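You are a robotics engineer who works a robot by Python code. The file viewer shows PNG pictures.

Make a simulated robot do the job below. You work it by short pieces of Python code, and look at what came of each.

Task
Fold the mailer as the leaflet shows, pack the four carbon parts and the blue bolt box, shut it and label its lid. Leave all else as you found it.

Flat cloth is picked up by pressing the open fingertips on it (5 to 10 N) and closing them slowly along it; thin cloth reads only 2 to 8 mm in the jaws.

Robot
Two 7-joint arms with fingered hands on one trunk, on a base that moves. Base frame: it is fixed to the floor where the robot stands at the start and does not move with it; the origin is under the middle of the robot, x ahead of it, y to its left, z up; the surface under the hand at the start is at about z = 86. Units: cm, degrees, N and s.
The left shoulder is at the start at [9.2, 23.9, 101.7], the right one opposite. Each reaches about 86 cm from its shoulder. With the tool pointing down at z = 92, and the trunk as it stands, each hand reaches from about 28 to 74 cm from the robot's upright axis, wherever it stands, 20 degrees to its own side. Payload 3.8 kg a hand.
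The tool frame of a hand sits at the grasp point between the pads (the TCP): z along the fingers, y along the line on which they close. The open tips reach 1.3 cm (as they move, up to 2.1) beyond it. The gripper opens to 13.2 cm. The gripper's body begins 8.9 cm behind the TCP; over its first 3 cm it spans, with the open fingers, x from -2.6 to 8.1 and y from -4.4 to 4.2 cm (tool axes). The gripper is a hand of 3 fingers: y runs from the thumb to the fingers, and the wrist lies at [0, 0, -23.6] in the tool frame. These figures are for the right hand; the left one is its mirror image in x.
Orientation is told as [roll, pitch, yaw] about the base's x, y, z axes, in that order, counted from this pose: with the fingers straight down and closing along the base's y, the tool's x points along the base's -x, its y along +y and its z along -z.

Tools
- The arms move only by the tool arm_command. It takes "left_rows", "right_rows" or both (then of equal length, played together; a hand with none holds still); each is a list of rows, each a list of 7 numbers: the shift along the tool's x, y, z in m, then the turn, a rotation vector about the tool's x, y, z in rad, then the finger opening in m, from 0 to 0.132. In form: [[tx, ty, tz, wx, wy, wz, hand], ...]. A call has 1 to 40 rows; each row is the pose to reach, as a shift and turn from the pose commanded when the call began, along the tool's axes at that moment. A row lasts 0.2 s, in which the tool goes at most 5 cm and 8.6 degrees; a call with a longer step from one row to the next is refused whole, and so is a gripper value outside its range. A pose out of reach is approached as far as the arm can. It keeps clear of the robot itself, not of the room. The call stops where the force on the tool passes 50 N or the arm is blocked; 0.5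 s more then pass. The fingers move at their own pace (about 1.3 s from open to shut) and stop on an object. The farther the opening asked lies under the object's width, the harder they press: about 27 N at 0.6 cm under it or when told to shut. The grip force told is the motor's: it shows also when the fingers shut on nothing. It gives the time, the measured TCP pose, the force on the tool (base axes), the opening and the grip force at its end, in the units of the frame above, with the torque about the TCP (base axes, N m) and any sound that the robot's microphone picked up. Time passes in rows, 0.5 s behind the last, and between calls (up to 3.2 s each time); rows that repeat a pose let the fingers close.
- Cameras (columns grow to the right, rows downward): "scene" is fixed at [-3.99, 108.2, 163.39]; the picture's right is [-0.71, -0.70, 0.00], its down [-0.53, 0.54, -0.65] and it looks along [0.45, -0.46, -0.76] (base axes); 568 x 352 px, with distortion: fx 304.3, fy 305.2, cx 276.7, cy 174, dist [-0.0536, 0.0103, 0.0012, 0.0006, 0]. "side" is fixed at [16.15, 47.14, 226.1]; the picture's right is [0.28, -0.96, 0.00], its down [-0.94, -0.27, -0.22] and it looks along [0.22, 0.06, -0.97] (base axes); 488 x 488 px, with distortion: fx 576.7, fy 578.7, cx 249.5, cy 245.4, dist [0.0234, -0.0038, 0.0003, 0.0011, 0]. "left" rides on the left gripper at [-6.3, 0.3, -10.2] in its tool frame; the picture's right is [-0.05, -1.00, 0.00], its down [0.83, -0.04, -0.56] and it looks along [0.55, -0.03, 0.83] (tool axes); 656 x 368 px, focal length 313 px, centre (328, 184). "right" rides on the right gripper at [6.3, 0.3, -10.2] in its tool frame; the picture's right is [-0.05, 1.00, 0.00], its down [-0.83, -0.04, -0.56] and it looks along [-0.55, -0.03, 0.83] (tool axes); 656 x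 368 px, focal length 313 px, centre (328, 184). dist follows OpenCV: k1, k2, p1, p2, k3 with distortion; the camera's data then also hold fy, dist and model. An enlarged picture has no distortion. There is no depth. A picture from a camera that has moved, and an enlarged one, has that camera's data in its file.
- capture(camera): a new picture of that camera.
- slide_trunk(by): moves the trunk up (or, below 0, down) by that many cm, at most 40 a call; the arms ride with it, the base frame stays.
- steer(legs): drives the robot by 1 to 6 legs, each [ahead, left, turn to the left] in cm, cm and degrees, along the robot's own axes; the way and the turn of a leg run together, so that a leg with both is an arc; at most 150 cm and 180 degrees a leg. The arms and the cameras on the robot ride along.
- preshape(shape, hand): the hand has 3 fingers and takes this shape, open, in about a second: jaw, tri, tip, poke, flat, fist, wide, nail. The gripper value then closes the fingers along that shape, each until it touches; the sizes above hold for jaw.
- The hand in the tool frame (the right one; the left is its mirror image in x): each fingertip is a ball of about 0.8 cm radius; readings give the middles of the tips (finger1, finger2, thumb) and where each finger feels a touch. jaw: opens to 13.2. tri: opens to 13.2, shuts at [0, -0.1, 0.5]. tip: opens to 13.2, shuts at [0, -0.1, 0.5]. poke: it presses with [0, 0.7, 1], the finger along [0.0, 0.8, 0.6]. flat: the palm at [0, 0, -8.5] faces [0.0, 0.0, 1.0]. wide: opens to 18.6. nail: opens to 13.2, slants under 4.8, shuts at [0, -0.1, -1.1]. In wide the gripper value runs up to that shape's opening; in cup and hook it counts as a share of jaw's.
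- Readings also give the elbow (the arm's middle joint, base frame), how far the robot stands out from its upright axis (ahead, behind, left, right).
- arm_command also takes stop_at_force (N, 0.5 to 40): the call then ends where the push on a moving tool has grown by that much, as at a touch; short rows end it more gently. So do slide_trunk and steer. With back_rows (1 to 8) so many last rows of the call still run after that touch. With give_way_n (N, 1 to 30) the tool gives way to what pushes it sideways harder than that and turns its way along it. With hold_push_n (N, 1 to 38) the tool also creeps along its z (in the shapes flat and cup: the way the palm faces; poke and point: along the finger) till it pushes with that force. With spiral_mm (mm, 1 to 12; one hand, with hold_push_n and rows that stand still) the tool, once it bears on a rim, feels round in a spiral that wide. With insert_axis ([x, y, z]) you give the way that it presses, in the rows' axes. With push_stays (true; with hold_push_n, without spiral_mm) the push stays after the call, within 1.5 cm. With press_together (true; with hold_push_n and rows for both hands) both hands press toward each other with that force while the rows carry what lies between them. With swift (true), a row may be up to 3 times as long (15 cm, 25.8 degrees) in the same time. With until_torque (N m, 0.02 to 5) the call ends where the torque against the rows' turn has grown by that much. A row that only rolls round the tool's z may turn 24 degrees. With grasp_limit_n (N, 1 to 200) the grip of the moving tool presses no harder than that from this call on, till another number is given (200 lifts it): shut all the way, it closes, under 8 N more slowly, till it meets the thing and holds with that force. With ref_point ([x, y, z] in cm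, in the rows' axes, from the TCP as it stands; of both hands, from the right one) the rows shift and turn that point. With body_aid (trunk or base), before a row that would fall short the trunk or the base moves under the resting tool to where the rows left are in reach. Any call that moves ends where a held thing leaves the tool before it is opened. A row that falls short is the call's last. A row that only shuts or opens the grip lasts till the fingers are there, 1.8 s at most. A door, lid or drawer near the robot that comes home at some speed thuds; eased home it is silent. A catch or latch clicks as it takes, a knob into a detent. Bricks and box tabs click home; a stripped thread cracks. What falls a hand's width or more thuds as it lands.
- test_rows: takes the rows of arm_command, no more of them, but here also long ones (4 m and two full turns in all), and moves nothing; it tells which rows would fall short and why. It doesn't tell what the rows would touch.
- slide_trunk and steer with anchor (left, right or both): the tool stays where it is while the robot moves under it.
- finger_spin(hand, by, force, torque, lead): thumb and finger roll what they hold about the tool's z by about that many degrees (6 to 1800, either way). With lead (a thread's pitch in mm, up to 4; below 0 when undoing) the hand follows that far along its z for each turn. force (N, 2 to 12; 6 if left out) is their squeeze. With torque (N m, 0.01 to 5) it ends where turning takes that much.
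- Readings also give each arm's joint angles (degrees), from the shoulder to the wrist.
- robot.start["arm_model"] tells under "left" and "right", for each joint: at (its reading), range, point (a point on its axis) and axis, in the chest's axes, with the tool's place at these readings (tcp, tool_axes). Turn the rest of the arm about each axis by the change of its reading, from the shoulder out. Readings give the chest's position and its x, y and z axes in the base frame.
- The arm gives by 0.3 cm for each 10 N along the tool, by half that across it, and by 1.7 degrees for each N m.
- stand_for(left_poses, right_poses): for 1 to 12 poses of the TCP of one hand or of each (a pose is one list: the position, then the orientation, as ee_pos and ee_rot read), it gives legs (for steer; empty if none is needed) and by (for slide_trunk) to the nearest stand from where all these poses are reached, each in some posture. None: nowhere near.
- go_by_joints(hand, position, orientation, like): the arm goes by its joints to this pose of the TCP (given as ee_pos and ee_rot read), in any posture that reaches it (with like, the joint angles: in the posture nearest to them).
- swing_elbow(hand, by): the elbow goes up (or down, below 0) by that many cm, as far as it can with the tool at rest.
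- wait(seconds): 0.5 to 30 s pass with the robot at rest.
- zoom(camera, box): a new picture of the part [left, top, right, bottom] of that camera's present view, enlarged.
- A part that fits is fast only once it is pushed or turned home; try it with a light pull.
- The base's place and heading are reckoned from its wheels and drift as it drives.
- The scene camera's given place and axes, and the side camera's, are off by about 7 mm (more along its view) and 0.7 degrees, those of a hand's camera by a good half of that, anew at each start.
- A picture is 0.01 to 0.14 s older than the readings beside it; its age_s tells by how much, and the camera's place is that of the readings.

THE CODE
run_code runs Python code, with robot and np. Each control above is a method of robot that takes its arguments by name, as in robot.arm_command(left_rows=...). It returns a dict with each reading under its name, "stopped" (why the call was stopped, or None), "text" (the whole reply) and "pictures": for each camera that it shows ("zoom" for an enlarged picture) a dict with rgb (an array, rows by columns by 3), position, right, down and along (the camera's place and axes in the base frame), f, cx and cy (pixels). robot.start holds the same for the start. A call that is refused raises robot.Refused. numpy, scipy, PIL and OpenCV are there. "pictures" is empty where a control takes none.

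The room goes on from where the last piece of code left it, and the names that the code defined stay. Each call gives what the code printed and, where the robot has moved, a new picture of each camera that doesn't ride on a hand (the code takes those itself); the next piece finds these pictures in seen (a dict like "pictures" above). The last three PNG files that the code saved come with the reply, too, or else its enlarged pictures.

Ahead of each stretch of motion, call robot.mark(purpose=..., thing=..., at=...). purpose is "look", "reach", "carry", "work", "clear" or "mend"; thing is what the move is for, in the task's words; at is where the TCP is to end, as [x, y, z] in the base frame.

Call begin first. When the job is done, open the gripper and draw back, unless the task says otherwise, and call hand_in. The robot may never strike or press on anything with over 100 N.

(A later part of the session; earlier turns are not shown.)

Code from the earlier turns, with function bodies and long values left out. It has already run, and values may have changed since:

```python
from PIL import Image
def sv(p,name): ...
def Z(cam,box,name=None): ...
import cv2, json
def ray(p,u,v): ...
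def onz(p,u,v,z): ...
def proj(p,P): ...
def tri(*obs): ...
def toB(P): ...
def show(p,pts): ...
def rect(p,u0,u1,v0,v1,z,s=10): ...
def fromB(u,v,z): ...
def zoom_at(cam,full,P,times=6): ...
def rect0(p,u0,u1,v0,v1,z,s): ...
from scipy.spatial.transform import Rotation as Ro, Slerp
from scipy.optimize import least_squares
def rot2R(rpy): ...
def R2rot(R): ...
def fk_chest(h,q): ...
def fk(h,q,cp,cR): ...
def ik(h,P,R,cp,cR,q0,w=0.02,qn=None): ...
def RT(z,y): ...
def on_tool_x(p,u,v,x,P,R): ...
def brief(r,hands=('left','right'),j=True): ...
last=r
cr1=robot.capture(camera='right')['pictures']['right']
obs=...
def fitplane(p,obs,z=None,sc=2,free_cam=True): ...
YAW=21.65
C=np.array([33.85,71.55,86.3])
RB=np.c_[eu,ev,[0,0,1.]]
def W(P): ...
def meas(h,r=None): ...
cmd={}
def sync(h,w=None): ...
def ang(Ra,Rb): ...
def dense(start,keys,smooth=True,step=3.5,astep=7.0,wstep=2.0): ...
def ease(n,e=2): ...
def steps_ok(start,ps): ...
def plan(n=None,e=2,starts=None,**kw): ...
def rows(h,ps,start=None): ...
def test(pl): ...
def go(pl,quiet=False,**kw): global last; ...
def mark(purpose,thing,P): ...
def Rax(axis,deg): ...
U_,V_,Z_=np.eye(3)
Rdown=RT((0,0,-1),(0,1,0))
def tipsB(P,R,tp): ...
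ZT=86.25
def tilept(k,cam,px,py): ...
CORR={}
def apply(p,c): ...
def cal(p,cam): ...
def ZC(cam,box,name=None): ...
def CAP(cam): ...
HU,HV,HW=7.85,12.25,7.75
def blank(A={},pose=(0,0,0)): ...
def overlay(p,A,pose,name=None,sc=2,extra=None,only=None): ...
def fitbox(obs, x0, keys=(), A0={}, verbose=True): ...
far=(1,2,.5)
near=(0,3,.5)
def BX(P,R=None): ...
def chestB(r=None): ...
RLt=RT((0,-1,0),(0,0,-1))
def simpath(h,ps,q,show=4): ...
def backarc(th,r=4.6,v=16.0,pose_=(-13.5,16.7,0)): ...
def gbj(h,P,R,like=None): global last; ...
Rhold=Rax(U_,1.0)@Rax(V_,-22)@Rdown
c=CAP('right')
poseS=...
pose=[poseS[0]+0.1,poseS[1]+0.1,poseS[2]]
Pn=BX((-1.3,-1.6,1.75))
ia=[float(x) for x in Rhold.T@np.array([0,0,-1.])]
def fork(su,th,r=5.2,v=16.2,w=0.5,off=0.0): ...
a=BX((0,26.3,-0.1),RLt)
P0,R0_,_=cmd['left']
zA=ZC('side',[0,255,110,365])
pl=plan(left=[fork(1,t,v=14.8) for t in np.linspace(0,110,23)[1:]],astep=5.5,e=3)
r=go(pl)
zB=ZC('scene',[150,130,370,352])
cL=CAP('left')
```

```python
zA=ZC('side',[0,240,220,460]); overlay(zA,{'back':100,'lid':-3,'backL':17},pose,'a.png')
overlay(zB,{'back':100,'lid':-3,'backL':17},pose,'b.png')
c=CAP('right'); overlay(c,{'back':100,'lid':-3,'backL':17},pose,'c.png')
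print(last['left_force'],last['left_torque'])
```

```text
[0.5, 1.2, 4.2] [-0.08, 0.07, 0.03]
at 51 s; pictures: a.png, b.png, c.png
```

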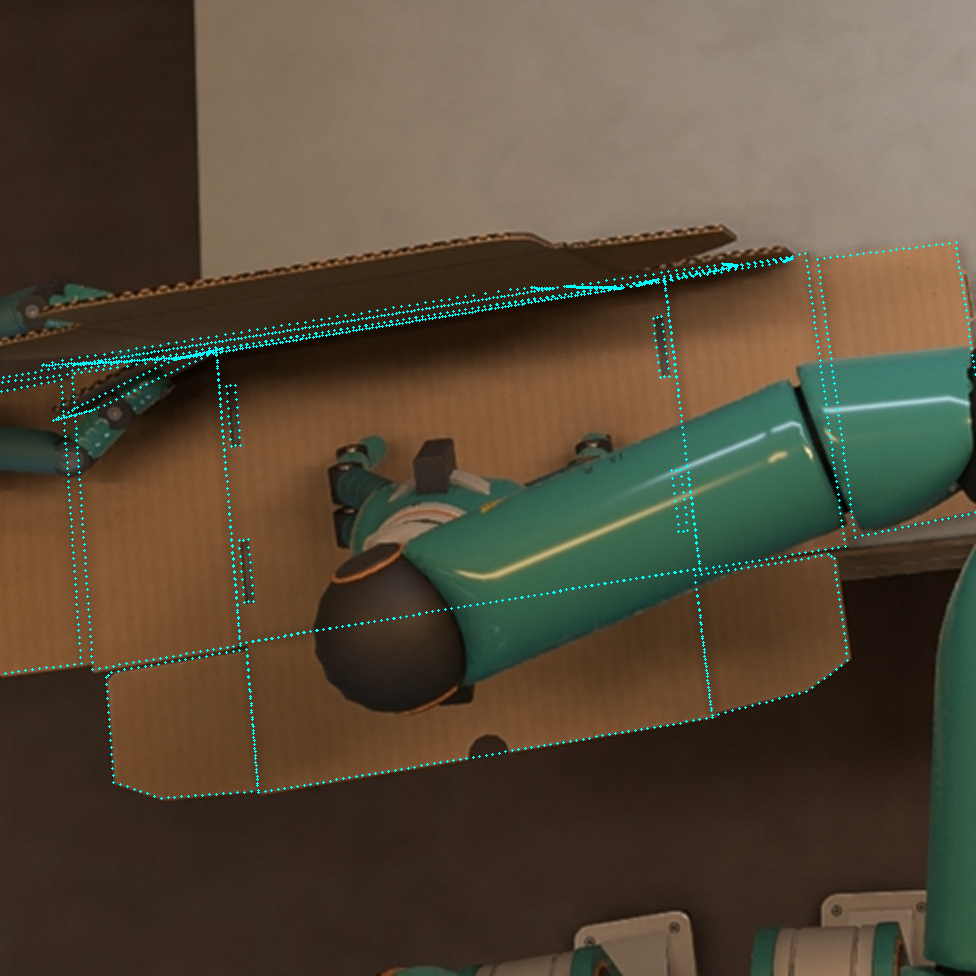

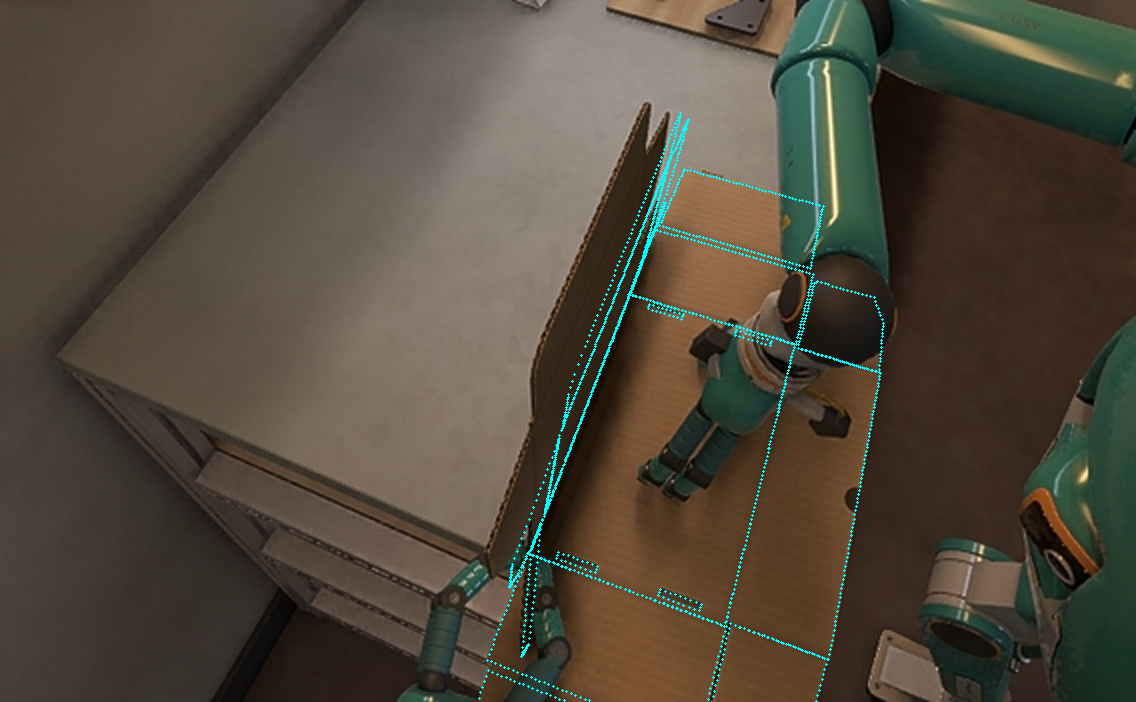

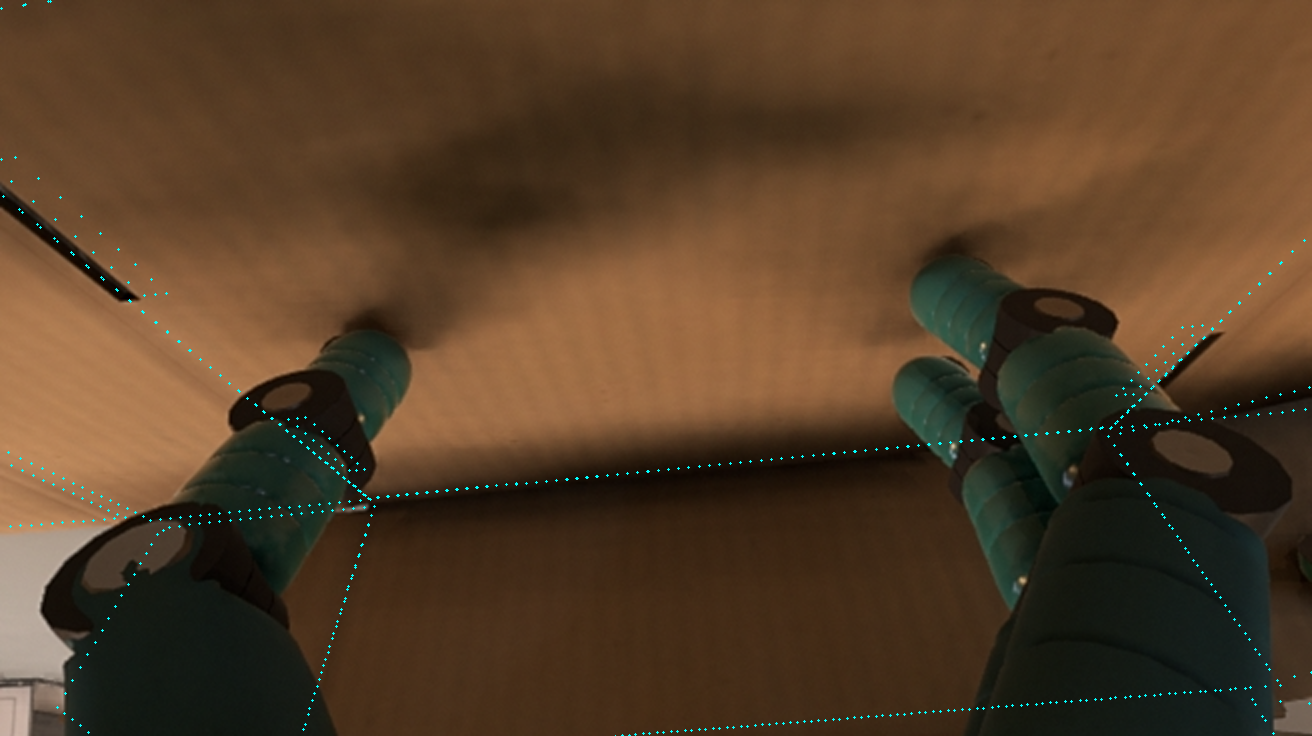

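```python
pl=plan(left=[fork(1,98,v=14.0,w=1.8,off=0.8),fork(1,98,v=11.8,w=1.8,off=0.95),fork(1,104,v=11.8,w=1.8,off=0.98),fork(1,110,v=11.8,w=1.8,off=0.98)],step=1.5,astep=4,e=1)
pl['left']+= [pl['left'][-1]]*2
r=go(pl)
zB1=ZC('scene',[150,130,370,352]); overlay(zB1,{'back':110,'lid':-6,'backL':10},pose,'a.png')
r=go(plan(left=[fork(1,90,v=12.5,w=4.5)],astep=5))
zB=ZC('scene',[150,130,370,352]); overlay(zB,{'back':90,'lid':-6,'backL':10},pose,'b.png')
cL=CAP('left'); overlay(cL,{'back':90,'lid':-6,'backL':10},pose,'c.png')
```

```text
t 53.9 stopped: None
left B [-7.45 29.36 90.83] rot [90.5, -69.6, -155.7] F [2.7, 2.5, 3.2] T [-0.03, 0.0, 0.07] w 1.76 gf 0.0 ('q', [37.2, 27.5, 13.3, 92.4, 112.8, -87.9, 0.3])
right B [-13.34  15.55  87.94] rot [2.2, -21.8, 21.3] F [-2.4, -2.0, 12.7] T [0.42, 0.34, 0.21] w 10.17 gf 0.1 ('q', [103.7, 36.5, -72.6, 121.9, 64.8, -95.7, 16.1])
  > left_mean force: [3.02, 2.35, 2.71]
  > left_touch: [[-1.17, 1.14, 0.55], -, -]
  > right_mean force: [-2.45, -2.55, 13.32]
  > right_still pressing with: 12
  > right_touch: [[1.56, 6.1, 1.42], -, [0.54, -6.65, 1.3]]
  > left joints allow a turn about the tool's z of: [170.0, -200.0]
t 55.8 stopped: None
left B [-4.9  30.22 91.3 ] rot [43.6, -89.8, -108.8] F [0.0, 0.7, -0.7] T [-0.01, 0.02, 0.0] w 4.66 gf 0.1 ('q', [41.3, 30.8, 10.9, 86.0, 115.1, -87.3, 18.5])
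right B [-13.34  15.59  87.91] rot [2.2, -21.7, 21.2] F [-1.3, -2.2, 11.6] T [0.48, 0.38, 0.17] w 10.07 gf 0.0 ('q', [103.7, 36.4, -72.6, 121.9, 64.7, -95.7, 16.1])
  > left_touch: [[-1.43, 2.83, 0.48], -, -]
  > right_still pressing with: 12
  > right_touch: [[1.61, 6.21, 1.31], -, [0.54, -6.51, 1.41]]
  > left joints allow a turn about the tool's z of: [190.0, -180.0]
at 56 s; pictures: scene, side, a.png, b.png, c.png
```

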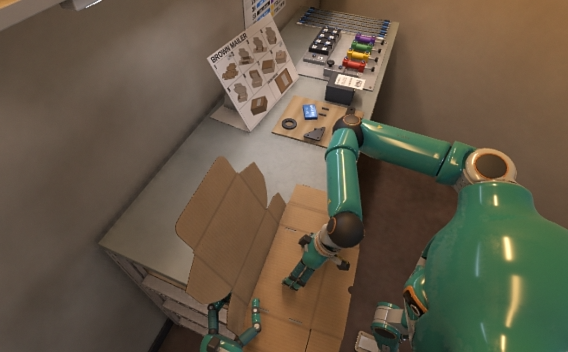

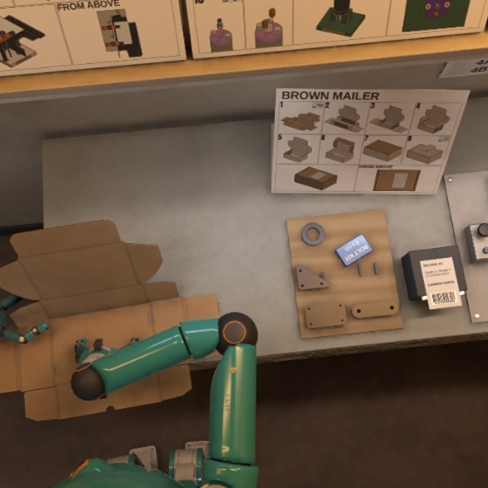

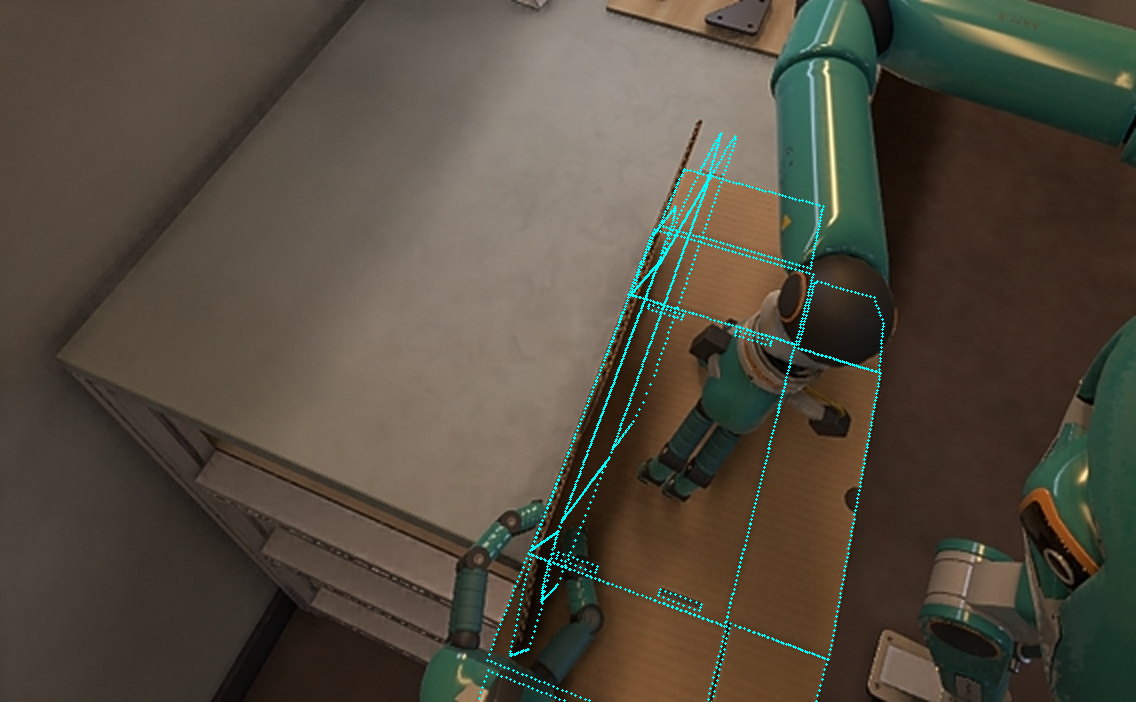

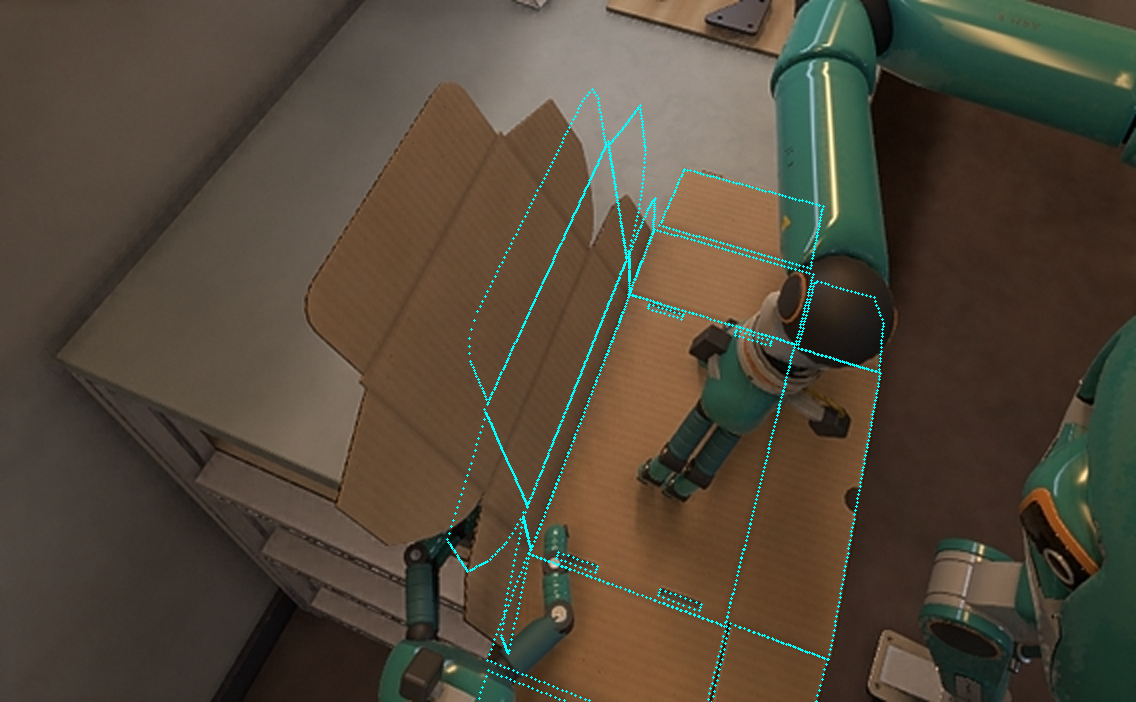

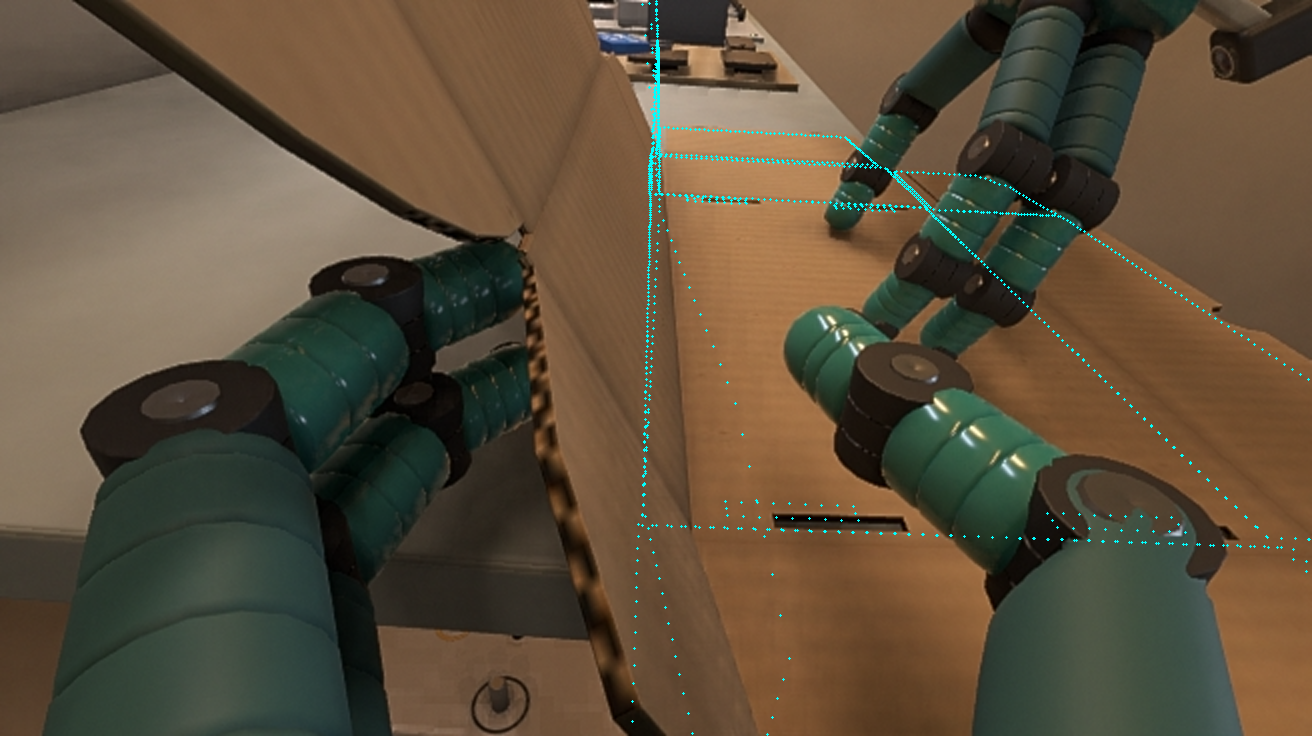

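```python
zA=ZC('side',[0,200,220,420]); 
_,A=fitbox([(zB,'lid',2,501,132,2),(zB,'lid',1,360,381,2),(zB,'wingR',5,551,100,2),(zB,'wingL',5,336,503,2),(zB,'backR',3,628,195,2),(zB,'wingL',4,386,545,2),(zB,'inR',1,684,170,2),(zB,'slotL1',far,556,556,2),(zB,'slotL-1',near,659,595,2)],pose,keys=('back','lid','wingL','wingR'),A0={'back':65})
overlay(zA,A,pose,'a.png')
def tipover(p,h,r=None,sc=2,im=None):
    r=r or last
    if im is None: im=cv2.resize(p['rgb'],None,fx=sc,fy=sc,interpolation=cv2.INTER_CUBIC)
    P=np.array(r[h+'_ee_pos']); R=rot2R(r[h+'_ee_rot'])
    for t,rad in zip(r[h+'_fingertips'],(0.8,0.8,0.9)):
        Q=P+R@np.array(t); x,y=(proj(p,Q)+.5)*sc-.5; d=np.linalg.norm(Q-p['position']); zc=(Q-p['position'])@p['along']
        cv2.circle(im,(int(x),int(y)),int(rad/zc*p['f']*sc),(255,0,255),1)
    return im
c=CAP('right')
Image.fromarray(tipover(cL,'left')).save('b.png'); Image.fromarray(tipover(c,'right',im=overlay(c,A,pose))).save('c.png')
```

```text
pose [-12.03  17.25   2.81] {'back': 61.9, 'lid': 1.1, 'wingL': 0.6, 'wingR': -1.7} res [0.5 0.3 0.2 3.2 0.2 0.5 2.4 1.2 2.4]
at 56 s; pictures: a.png, b.png, c.png
```

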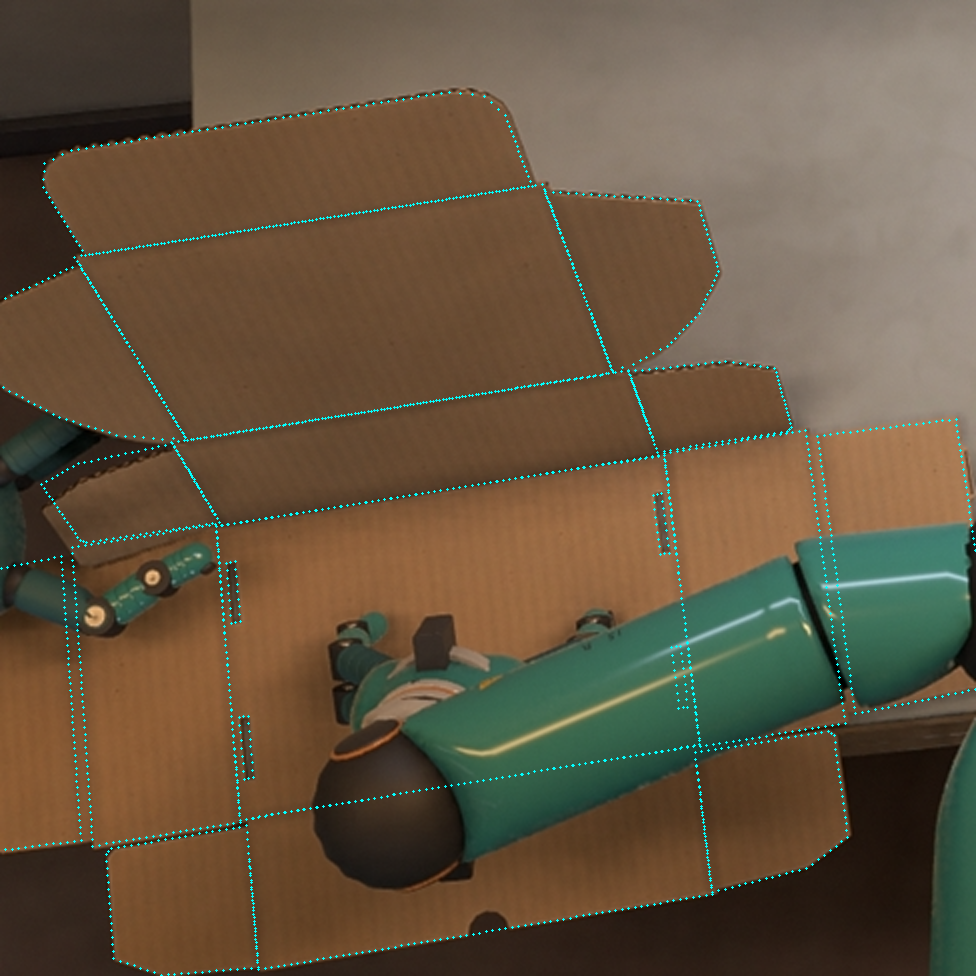

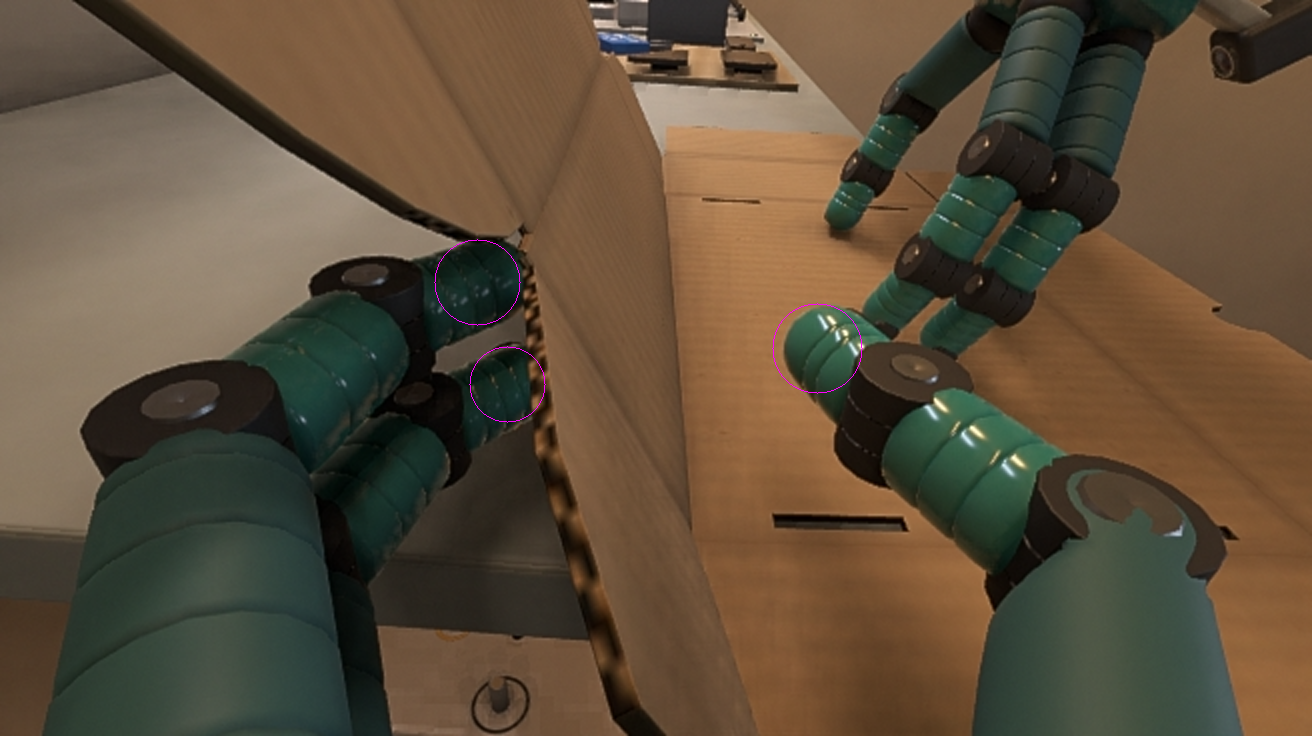

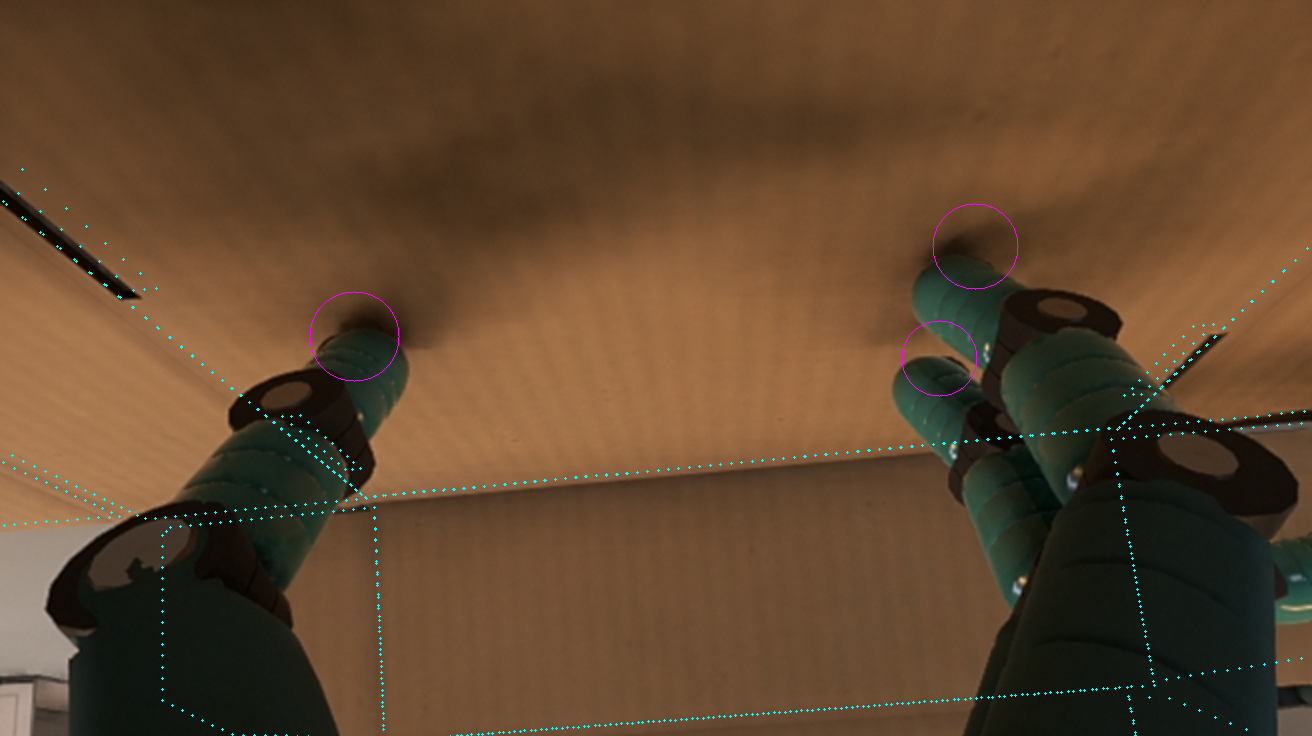

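```python
TOOLCAM={'left':(np.array([-6.3,0.3,-10.2]),),'right':(np.array([6.3,0.3,-10.2]),)}
def apply_hand(p,c):
    # c: shift and turn in the camera's own axes
    M=np.c_[p['right'],p['down'],p['along']]; M2=M@Ro.from_rotvec(np.radians(c[3:6])).as_matrix()
    q=dict(p); q['position']=p['position']+M@c[:3]; q['right'],q['down'],q['along']=M2.T; return q
def tipW(h,i,r): return np.array(r[h+'_ee_pos'])+rot2R(r[h+'_ee_rot'])@np.array(r[h+'_fingertips'][i])
r_cr1={'right_ee_pos':[15.05,86.56,105.3],'right_ee_rot':[0.1,-0.1,21.5],'right_fingertips':[[1.19,7.4,0.51],[-1.2,7.42,0.46],[0.01,-7.49,0.45]]}
mB=blank(A,pose); mid=lambda n,i,j:(mB[n][i]+mB[n][j])/2
robotobs=[('right',c,tipW('right',0,last),955,297),('right',c,tipW('right',1,last),930,394),('right',c,tipW('right',2,last),367,372),
('right',cr1,tipW('right',0,r_cr1),1035,294),('right',cr1,tipW('right',1,r_cr1),1002,391),('right',cr1,tipW('right',2,r_cr1),290,375),
('left',cL,tipW('left',0,last),492,283),('left',cL,tipW('left',1,last),520,385),('left',cL,tipW('left',2,last),828,350),('left',cL,tipW('right',2,last),843,213),
('fix',zA,tipW('left',2,last),198,556),('fix',zB,tipW('left',2,last),557,533),('fix',zA,tipW('right',1,last),376,626)]
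worldobs=[('right',cr1,np.array([u,v,ZT]),a,b) for (u,v),(a,b) in obs]+[('right',c,mid('slotR-1',0,3),130,297),('right',c,mid('slotL-1',1,2),1215,335),
('left',cL,mid('slotL1',1,2),773,520),('left',cL,mid('slotL1',0,3),906,522),('left',cL,mid('slotR1',1,2),703,200),('left',cL,mid('slotR1',0,3),760,202),('left',cL,mB['inR'][1],667,127),('left',cL,mB['back'][1],524,232)]
def shiftW(P,g): return C*[1,1,0]+Rax(Z_,g[2])@(P-C*[1,1,0])+np.array([g[0],g[1],0])
def unshiftW(P,g): return C*[1,1,0]+Rax(Z_,-g[2])@(P-C*[1,1,0]-np.array([g[0],g[1],0]))
def f(x):
    cc={'left':x[0:6],'right':x[6:12]}; g=x[12:15]; res=[]
    for k,p,P,a,b in robotobs:
        q=(proj(p,unshiftW(P,g)) if k=='fix' else proj(apply_hand(p,cc[k]),P)); res+=list(((q+.5)*2-.5-[a,b])/4)
    for k,p,P,a,b in worldobs:
        q=proj(apply_hand(p,cc[k]),shiftW(W(P),g)); res+=list(((q+.5)*2-.5-[a,b])/3)
    return np.r_[res,x[0:3]/0.5,x[3:6]/0.5,x[6:9]/0.5,x[9:12]/0.5]
s=least_squares(f,np.zeros(15),loss='soft_l1'); print(s.x); print(np.linalg.norm(s.fun[:-12].reshape(-1,2),axis=1).round(1)); print(RB.T@np.r_[s.x[12:14],0])
```

```text
[-0.38 -0.02  0.11 -0.05  0.43 -0.23 -0.1  -0.68 -0.77  0.13  0.78 -0.47
 -0.67 -0.02  0.6 ]
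[  1.3   3.    0.7   1.    1.3   5.5   0.5   0.2   1.3   0.4   1.9   1.7
   1.1   0.1   0.9   0.4   0.1   0.3   0.4   0.7   1.    2.2   2.3   1.6
   1.9   1.3   1.7   1.2   1.3   5.8 165.3   1.    0.5   0.1   0.6   0.1
   6.7]
[-0.63  0.23  0.  ]
at 56 s; pictures: none, as the robot has not moved
```

```python
HC={'left':s.x[0:6].copy(),'right':s.x[6:12].copy()}; G=s.x[12:15].copy()
cmdW={h:[W(v[0]),RB@v[1],v[2]] for h,v in cmd.items()}
C_mid=C.copy()
def cal(p,cam):
    if cam in HC: return apply_hand(p,HC[cam])
    q=apply(p,CORR[cam]); Rz=Rax(Z_,G[2])
    q['position']=C_mid*[1,1,0]+Rz@(q['position']-C_mid*[1,1,0])+np.array([G[0],G[1],0])
    for k in ('right','down','along'): q[k]=Rz@q[k]
    return q
C=C+np.array([G[0],G[1],0]); YAW+=G[2]
eu=np.array([np.cos(np.radians(YAW)),np.sin(np.radians(YAW)),0]); ev=np.array([-eu[1],eu[0],0]); RB=np.c_[eu,ev,[0,0,1.]]
for h,v in cmdW.items(): cmd[h]=[toB(v[0]),RB.T@v[1],v[2]]
sync('left',4.5)
def toBox(P): return Rax(Z_,-pose[2])@(np.array(P)-np.array([pose[0],pose[1],ZT]))
print(pose,toBox(cmd['left'][0]),toBox(meas('right')[0]))
fk_=lambda t,w=1.4,r=5.5:fork(1,t,r=r,v=11.6,w=w,off=w/2+0.15)
mark('work','mailer back wall',fk_(132)[0])
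pl=plan(left=[fk_(t) for t in (100,110,120,126,132)],astep=5,e=2); pl['left']+=[pl['left'][-1]]*3
r=go(pl)
zB1=ZC('scene',[150,130,370,352]); overlay(zB1,{'back':130,'lid':-16,'backL':10},pose,'a.png')
cL1=CAP('left'); overlay(cL1,{'back':130,'lid':-16,'backL':10},pose,'b.png')
```

```text
[np.float64(-11.975863219176208), np.float64(17.20340950245258), np.float64(3.214145559316481)] [ 8.73 12.36  5.05] [-0.66 -1.67  1.66]
t 58.7 stopped: None
left B [-8.81 29.04 90.18] rot [89.3, -48.7, -153.7] F [3.2, 3.5, 11.2] T [0.1, 0.7, 0.23] w 2.92 gf 6.2 ('q', [33.0, 24.7, 15.6, 98.2, 110.4, -88.5, -18.7])
right B [-12.37  15.52  88.03] rot [2.6, -21.7, 21.0] F [-1.2, -2.5, 11.2] T [0.56, 0.36, 0.17] w 10.05 gf 0.0 ('q', [103.7, 36.6, -72.4, 122.0, 64.8, -95.6, 16.2])
  > left_mean force: [3.02, 3.19, 11.89]
  > left_touch: [[-1.34, 2.13, 0.46], [0.98, 1.57, 0.47], [0.84, -5.54, -4.13]]
  > right_mean force: [-1.5, -1.75, 11.95]
  > right_still pressing with: 12
  > right_touch: [[1.58, 6.2, 1.39], -, -]
  > left joints allow a turn about the tool's z of: [150.0, -220.0]
at 59 s; pictures: scene, side, a.png, b.png
```

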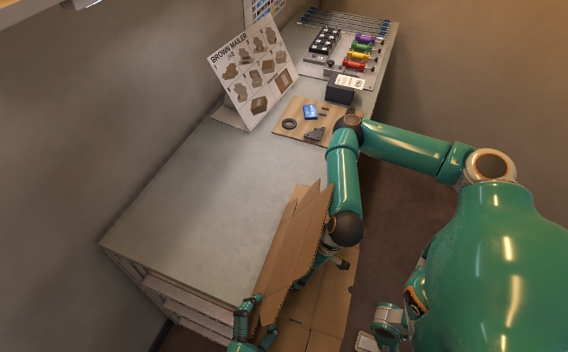

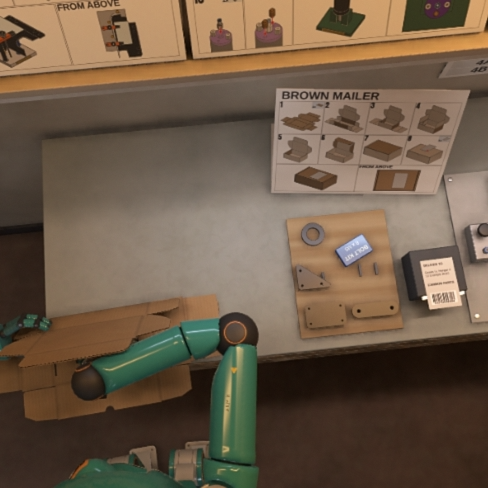

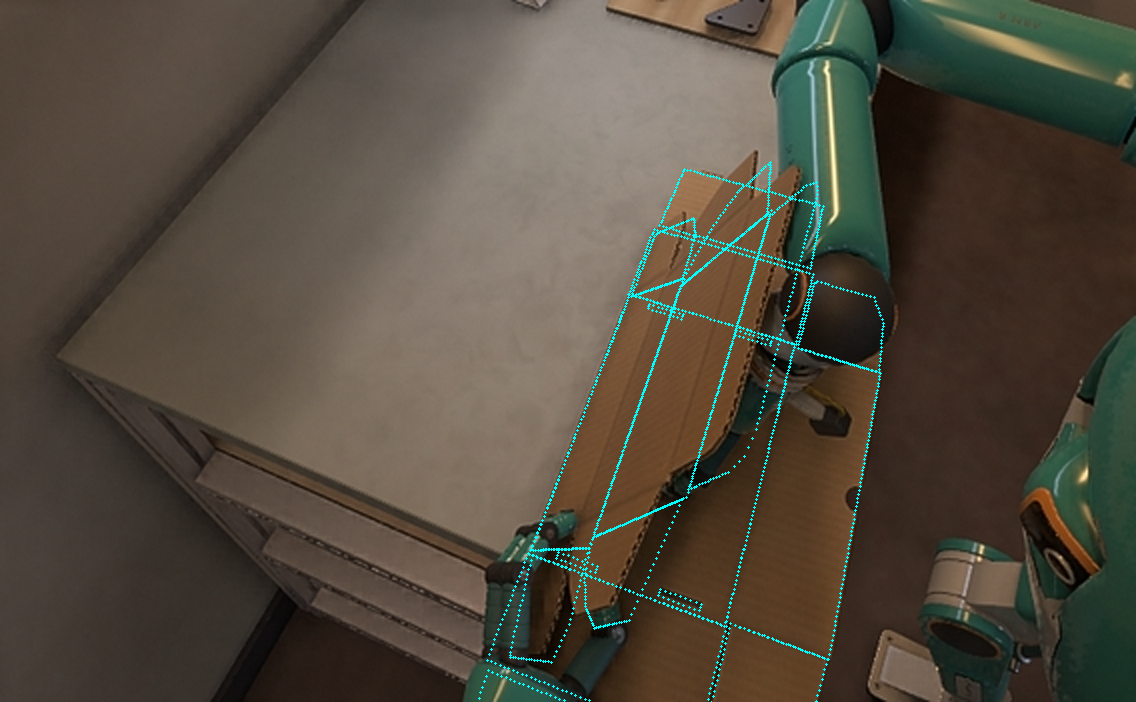

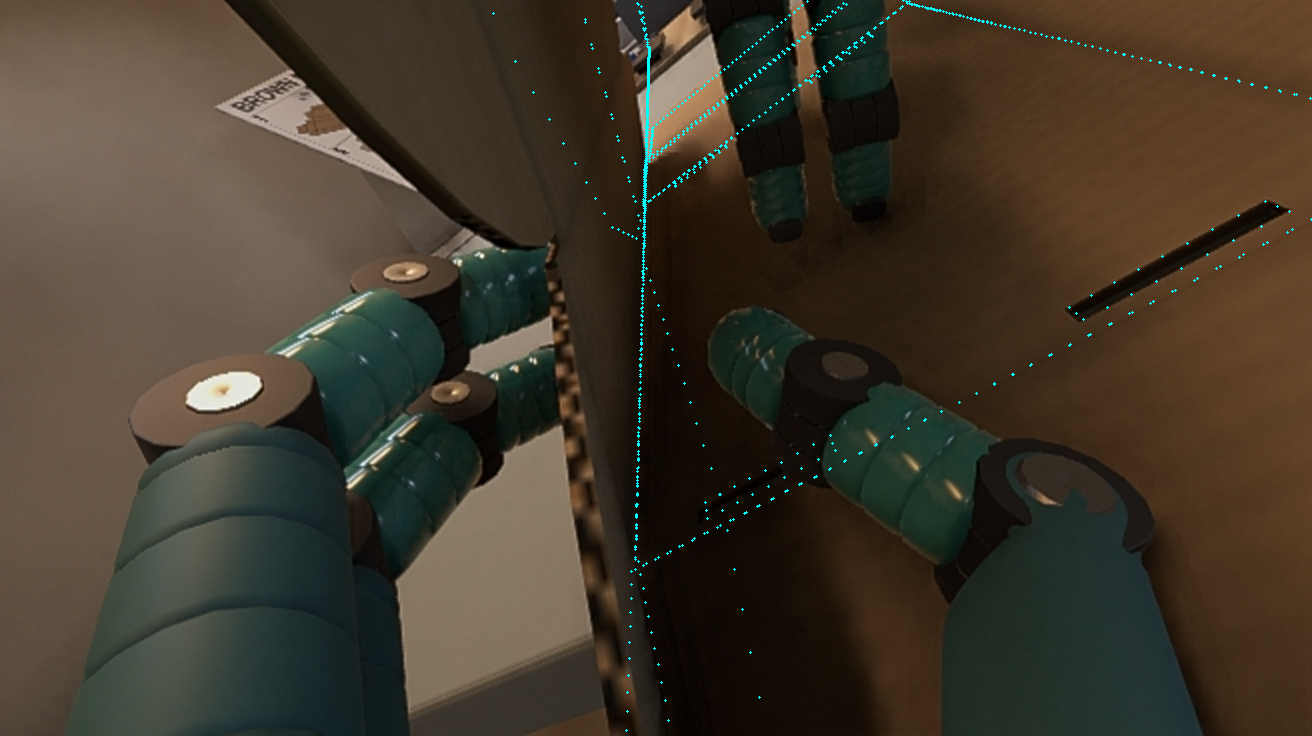

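```python
P,R,_=cmd['left']
r=go({'left':[[P,R,1.0]]*4},grasp_limit_n=30); print(r['left_fingertips'])
zB1=ZC('scene',[150,130,370,352]); overlay(zB1,{'back':130,'lid':-16,'backL':10},pose,'a.png')
cL1=CAP('left')
r=go(plan(left=[fork(1,110,r=5.3,v=11.8,w=2.5,off=0.6),fork(1,90,r=5.2,v=12.5,w=4.5)],astep=6))
zB=ZC('scene',[150,130,370,352]); overlay(zB,{'back':90,'lid':0,'backL':10},pose,'b.png')
cL=CAP('left'); Image.fromarray(np.vstack([overlay(cL1,{'back':130,'lid':-16,'backL':10},pose,sc=1),overlay(cL,{'back':90,'backL':10},pose,sc=1)])).save('c.png')
```

```text
t 60.2 stopped: None
left B [-8.76 28.9  90.24] rot [90.4, -47.5, -154.7] F [5.8, 3.6, 8.9] T [-0.05, -0.01, 0.11] w 1.41 gf 23.8 ('q', [33.2, 24.3, 15.7, 97.6, 110.7, -88.7, -20.3])
right B [-12.49  15.53  87.88] rot [2.0, -21.7, 21.2] F [-2.4, 0.9, 11.2] T [0.08, 0.2, 0.04] w 10.01 gf 0.0 ('q', [103.7, 36.3, -72.7, 121.8, 64.8, -95.9, 16.2])
  > left_mean force: [5.5, 2.6, 9.85]
  > left_touch: [[-1.22, 1.08, 0.44], [1.18, 0.86, 0.36], [0.07, 0.69, -0.41]]
  > right_mean force: [-2.28, -1.4, 10.36]
  > right_still pressing with: 12
  > right_touch: [[1.58, 6.35, 1.29], -, [0.52, -6.44, 1.28]]
  > left joints allow a turn about the tool's z of: [150.0, -220.0]
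[[-1.18, 1.61, 0.42], [1.26, 1.35, 0.4], [0.02, 0.0, -0.41]]
t 62.7 stopped: None
left B [-4.82 30.25 91.56] rot [-108.1, -89.8, 43.2] F [0.2, 0.9, -0.4] T [-0.02, 0.0, -0.02] w 4.8 gf 0.1 ('q', [39.5, 31.1, 11.1, 88.5, 115.7, -86.4, 19.3])
right B [-12.51  15.59  87.92] rot [2.2, -21.9, 21.1] F [-1.7, 0.5, 11.8] T [0.45, 0.32, 0.17] w 10.05 gf 0.1 ('q', [103.6, 36.4, -72.5, 122.0, 64.6, -95.7, 16.3])
  > left_touch: [[-1.36, 3.1, 0.49], -, -]
  > right_still pressing with: 12
  > right_touch: [[1.58, 6.19, 1.32], -, [0.46, -6.47, 1.35]]
  > left joints allow a turn about the tool's z of: [190.0, -180.0]
at 63 s; pictures: scene, side, a.png, b.png, c.png
```

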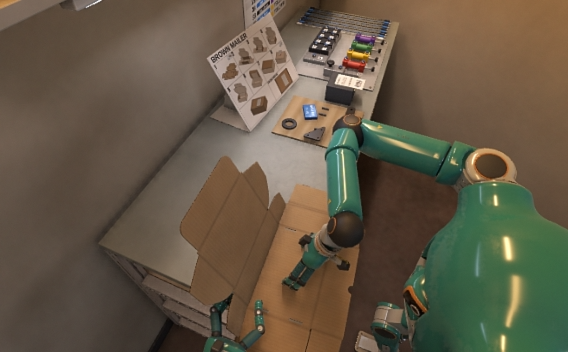

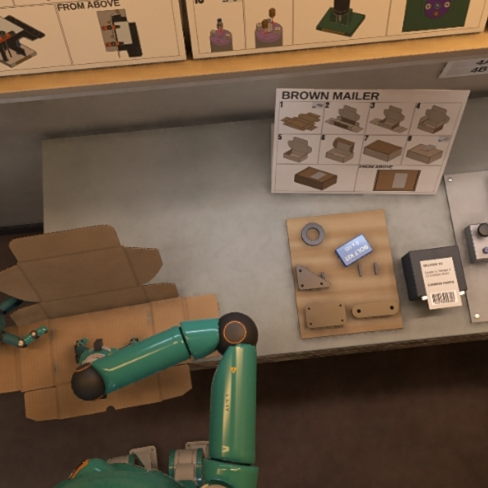

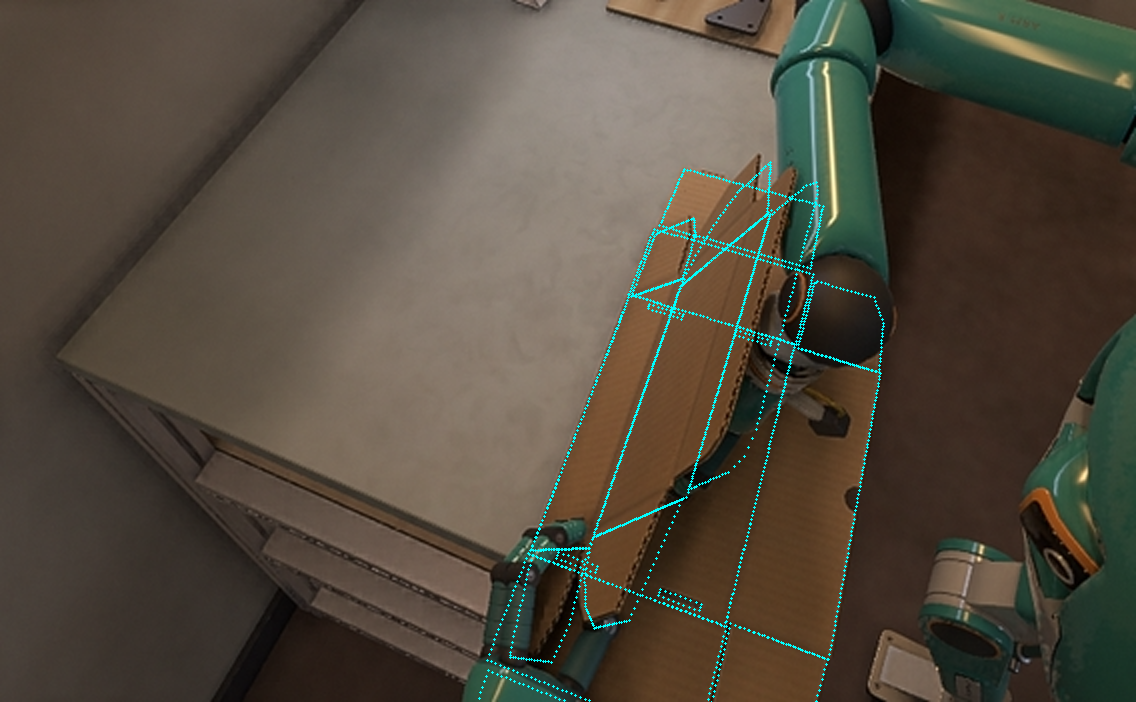

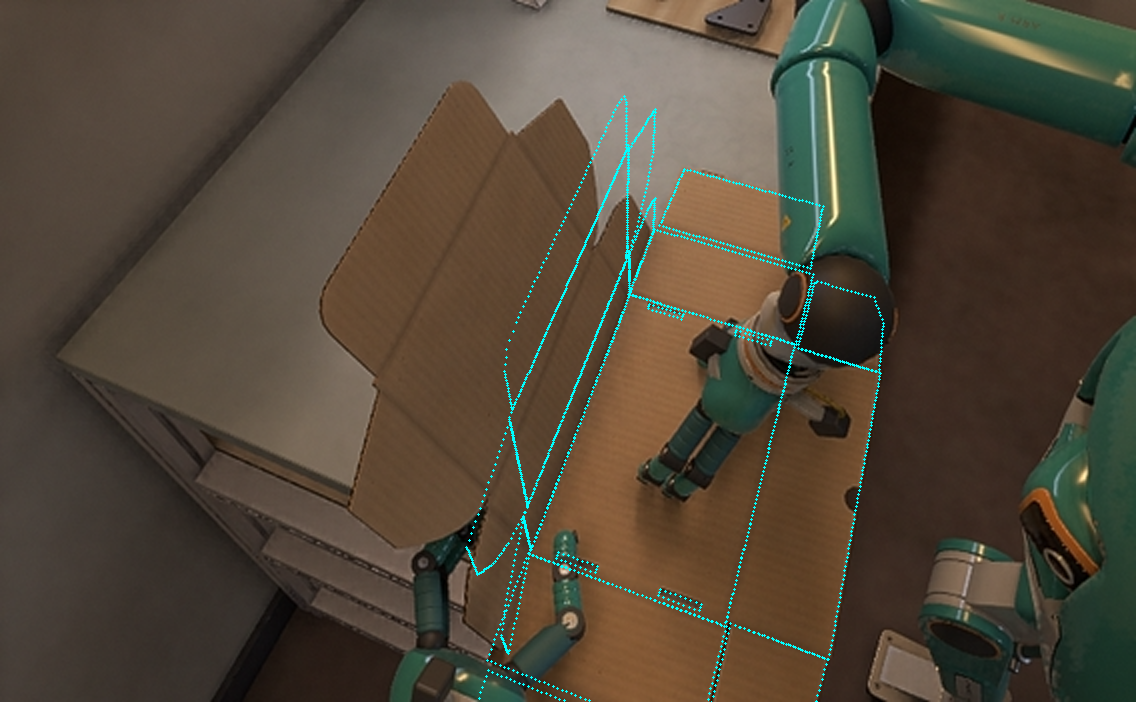

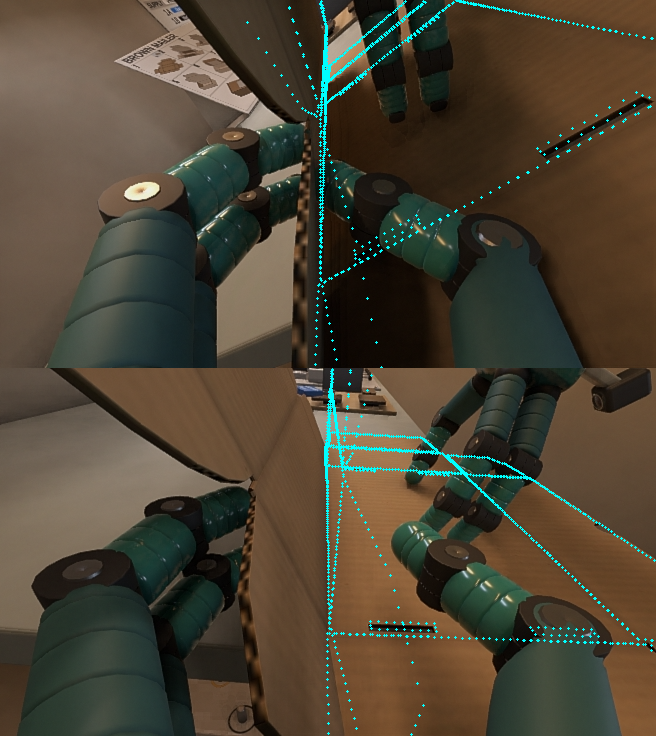

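```python
sync('left',4.5)
# right hand: pivot upright on its fingertips, still pressing
Pm,Rm=meas('right'); cmd['right']=[Pm,Rm,10]
Pu,Ru=BX((-0.6,-1.65,1.38),Rax(V_,-4)@Rax(U_,0.3)@Rdown); Ru=Rax(Z_,-pose[2]-1.0)@Ru
mark('work','mailer floor',Pu)
pl=plan(right=[(Pu,Ru,10)],astep=5,e=1); pl['right']+=[pl['right'][-1]]
r=go(pl,hold_push_n=14,push_stays=True,insert_axis=[float(x) for x in Rm.T@np.array([0,0,-1.])])
RLf=RT((0,-1,0),(0,0,1))
mark('reach','mailer front wall',fork(-1,0,r=5.6,v=11.6)[0])
k=[fork(1,85,r=5.4,v=19,w=4.5),fork(1,88,r=5.8,v=23,w=4.5),(*BX((-3,24.5,7),Rax(V_,45)@RLf),4),(*BX((-12.5,24,3.0),Rax(V_,8)@RLf),3),fork(-1,0,r=5.6,v=22,w=2.6)]
pl=plan(left=k,step=3.2); test(pl)
r=go(pl)
zB=ZC('scene',[150,130,370,352]); overlay(zB,{'back':60,'lid':0,'backL':10},pose,'b.png')
cL=CAP('left'); overlay(cL,{'back':60,'lid':0,'backL':10},pose,'c.png')
```

```text
resync right off by [ 0.31 -0.22  0.01] 0.9
t 64.1 stopped: None
left B [-4.8  30.25 91.53] rot [-164.1, -90.0, 99.4] F [1.4, 2.0, 0.5] T [0.0, -0.02, 0.0] w 4.62 gf 0.0 ('q', [39.5, 31.0, 11.1, 88.6, 115.6, -86.3, 19.3])
right B [-12.17  15.3   87.64] rot [0.6, -4.2, 20.4] F [2.6, 0.2, 13.0] T [0.61, 0.39, -0.16] w 10.08 gf 0.1 ('q', [102.2, 35.9, -67.4, 107.9, 81.7, -95.0, 4.0])
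  > left_touch: [[-1.41, 2.69, 0.52], -, -]
  > right_still pressing with: 14
  > right_touch: [[1.6, 6.32, 1.24], -, [0.43, -6.61, 1.28]]
  > right joints allow a turn about the tool's z of: [170.0, -170.0]
19 rows: every row is in reach
left fingertips at the last pose, as now bent (base frame): [[-6.8, 95.7, 89.3], [-4.6, 96.8, 89.0], [-5.7, 96.4, 82.9]]
t 68.4 stopped: None
left B [-26.55  38.1   85.96] rot [89.9, 0.3, -154.0] F [-0.6, 0.4, 1.0] T [0.0, -0.03, 0.02] w 2.46 gf 0.0 ('q', [3.0, 24.0, 29.1, 112.3, 122.8, -100.0, -77.4])
right B [-12.18  15.41  87.65] rot [0.7, -4.3, 20.4] F [0.9, 2.6, 13.2] T [0.64, 0.4, -0.16] w 10.09 gf 0.0 ('q', [102.4, 35.7, -67.4, 107.9, 81.7, -95.1, 4.2])
  > right_still pressing with: 14
  > right_touch: [[1.54, 6.19, 1.31], -, [0.49, -6.48, 1.27]]
  > left joints allow a turn about the tool's z of: [100.0, -290.0]
at 68 s; pictures: scene, side, b.png, c.png
```

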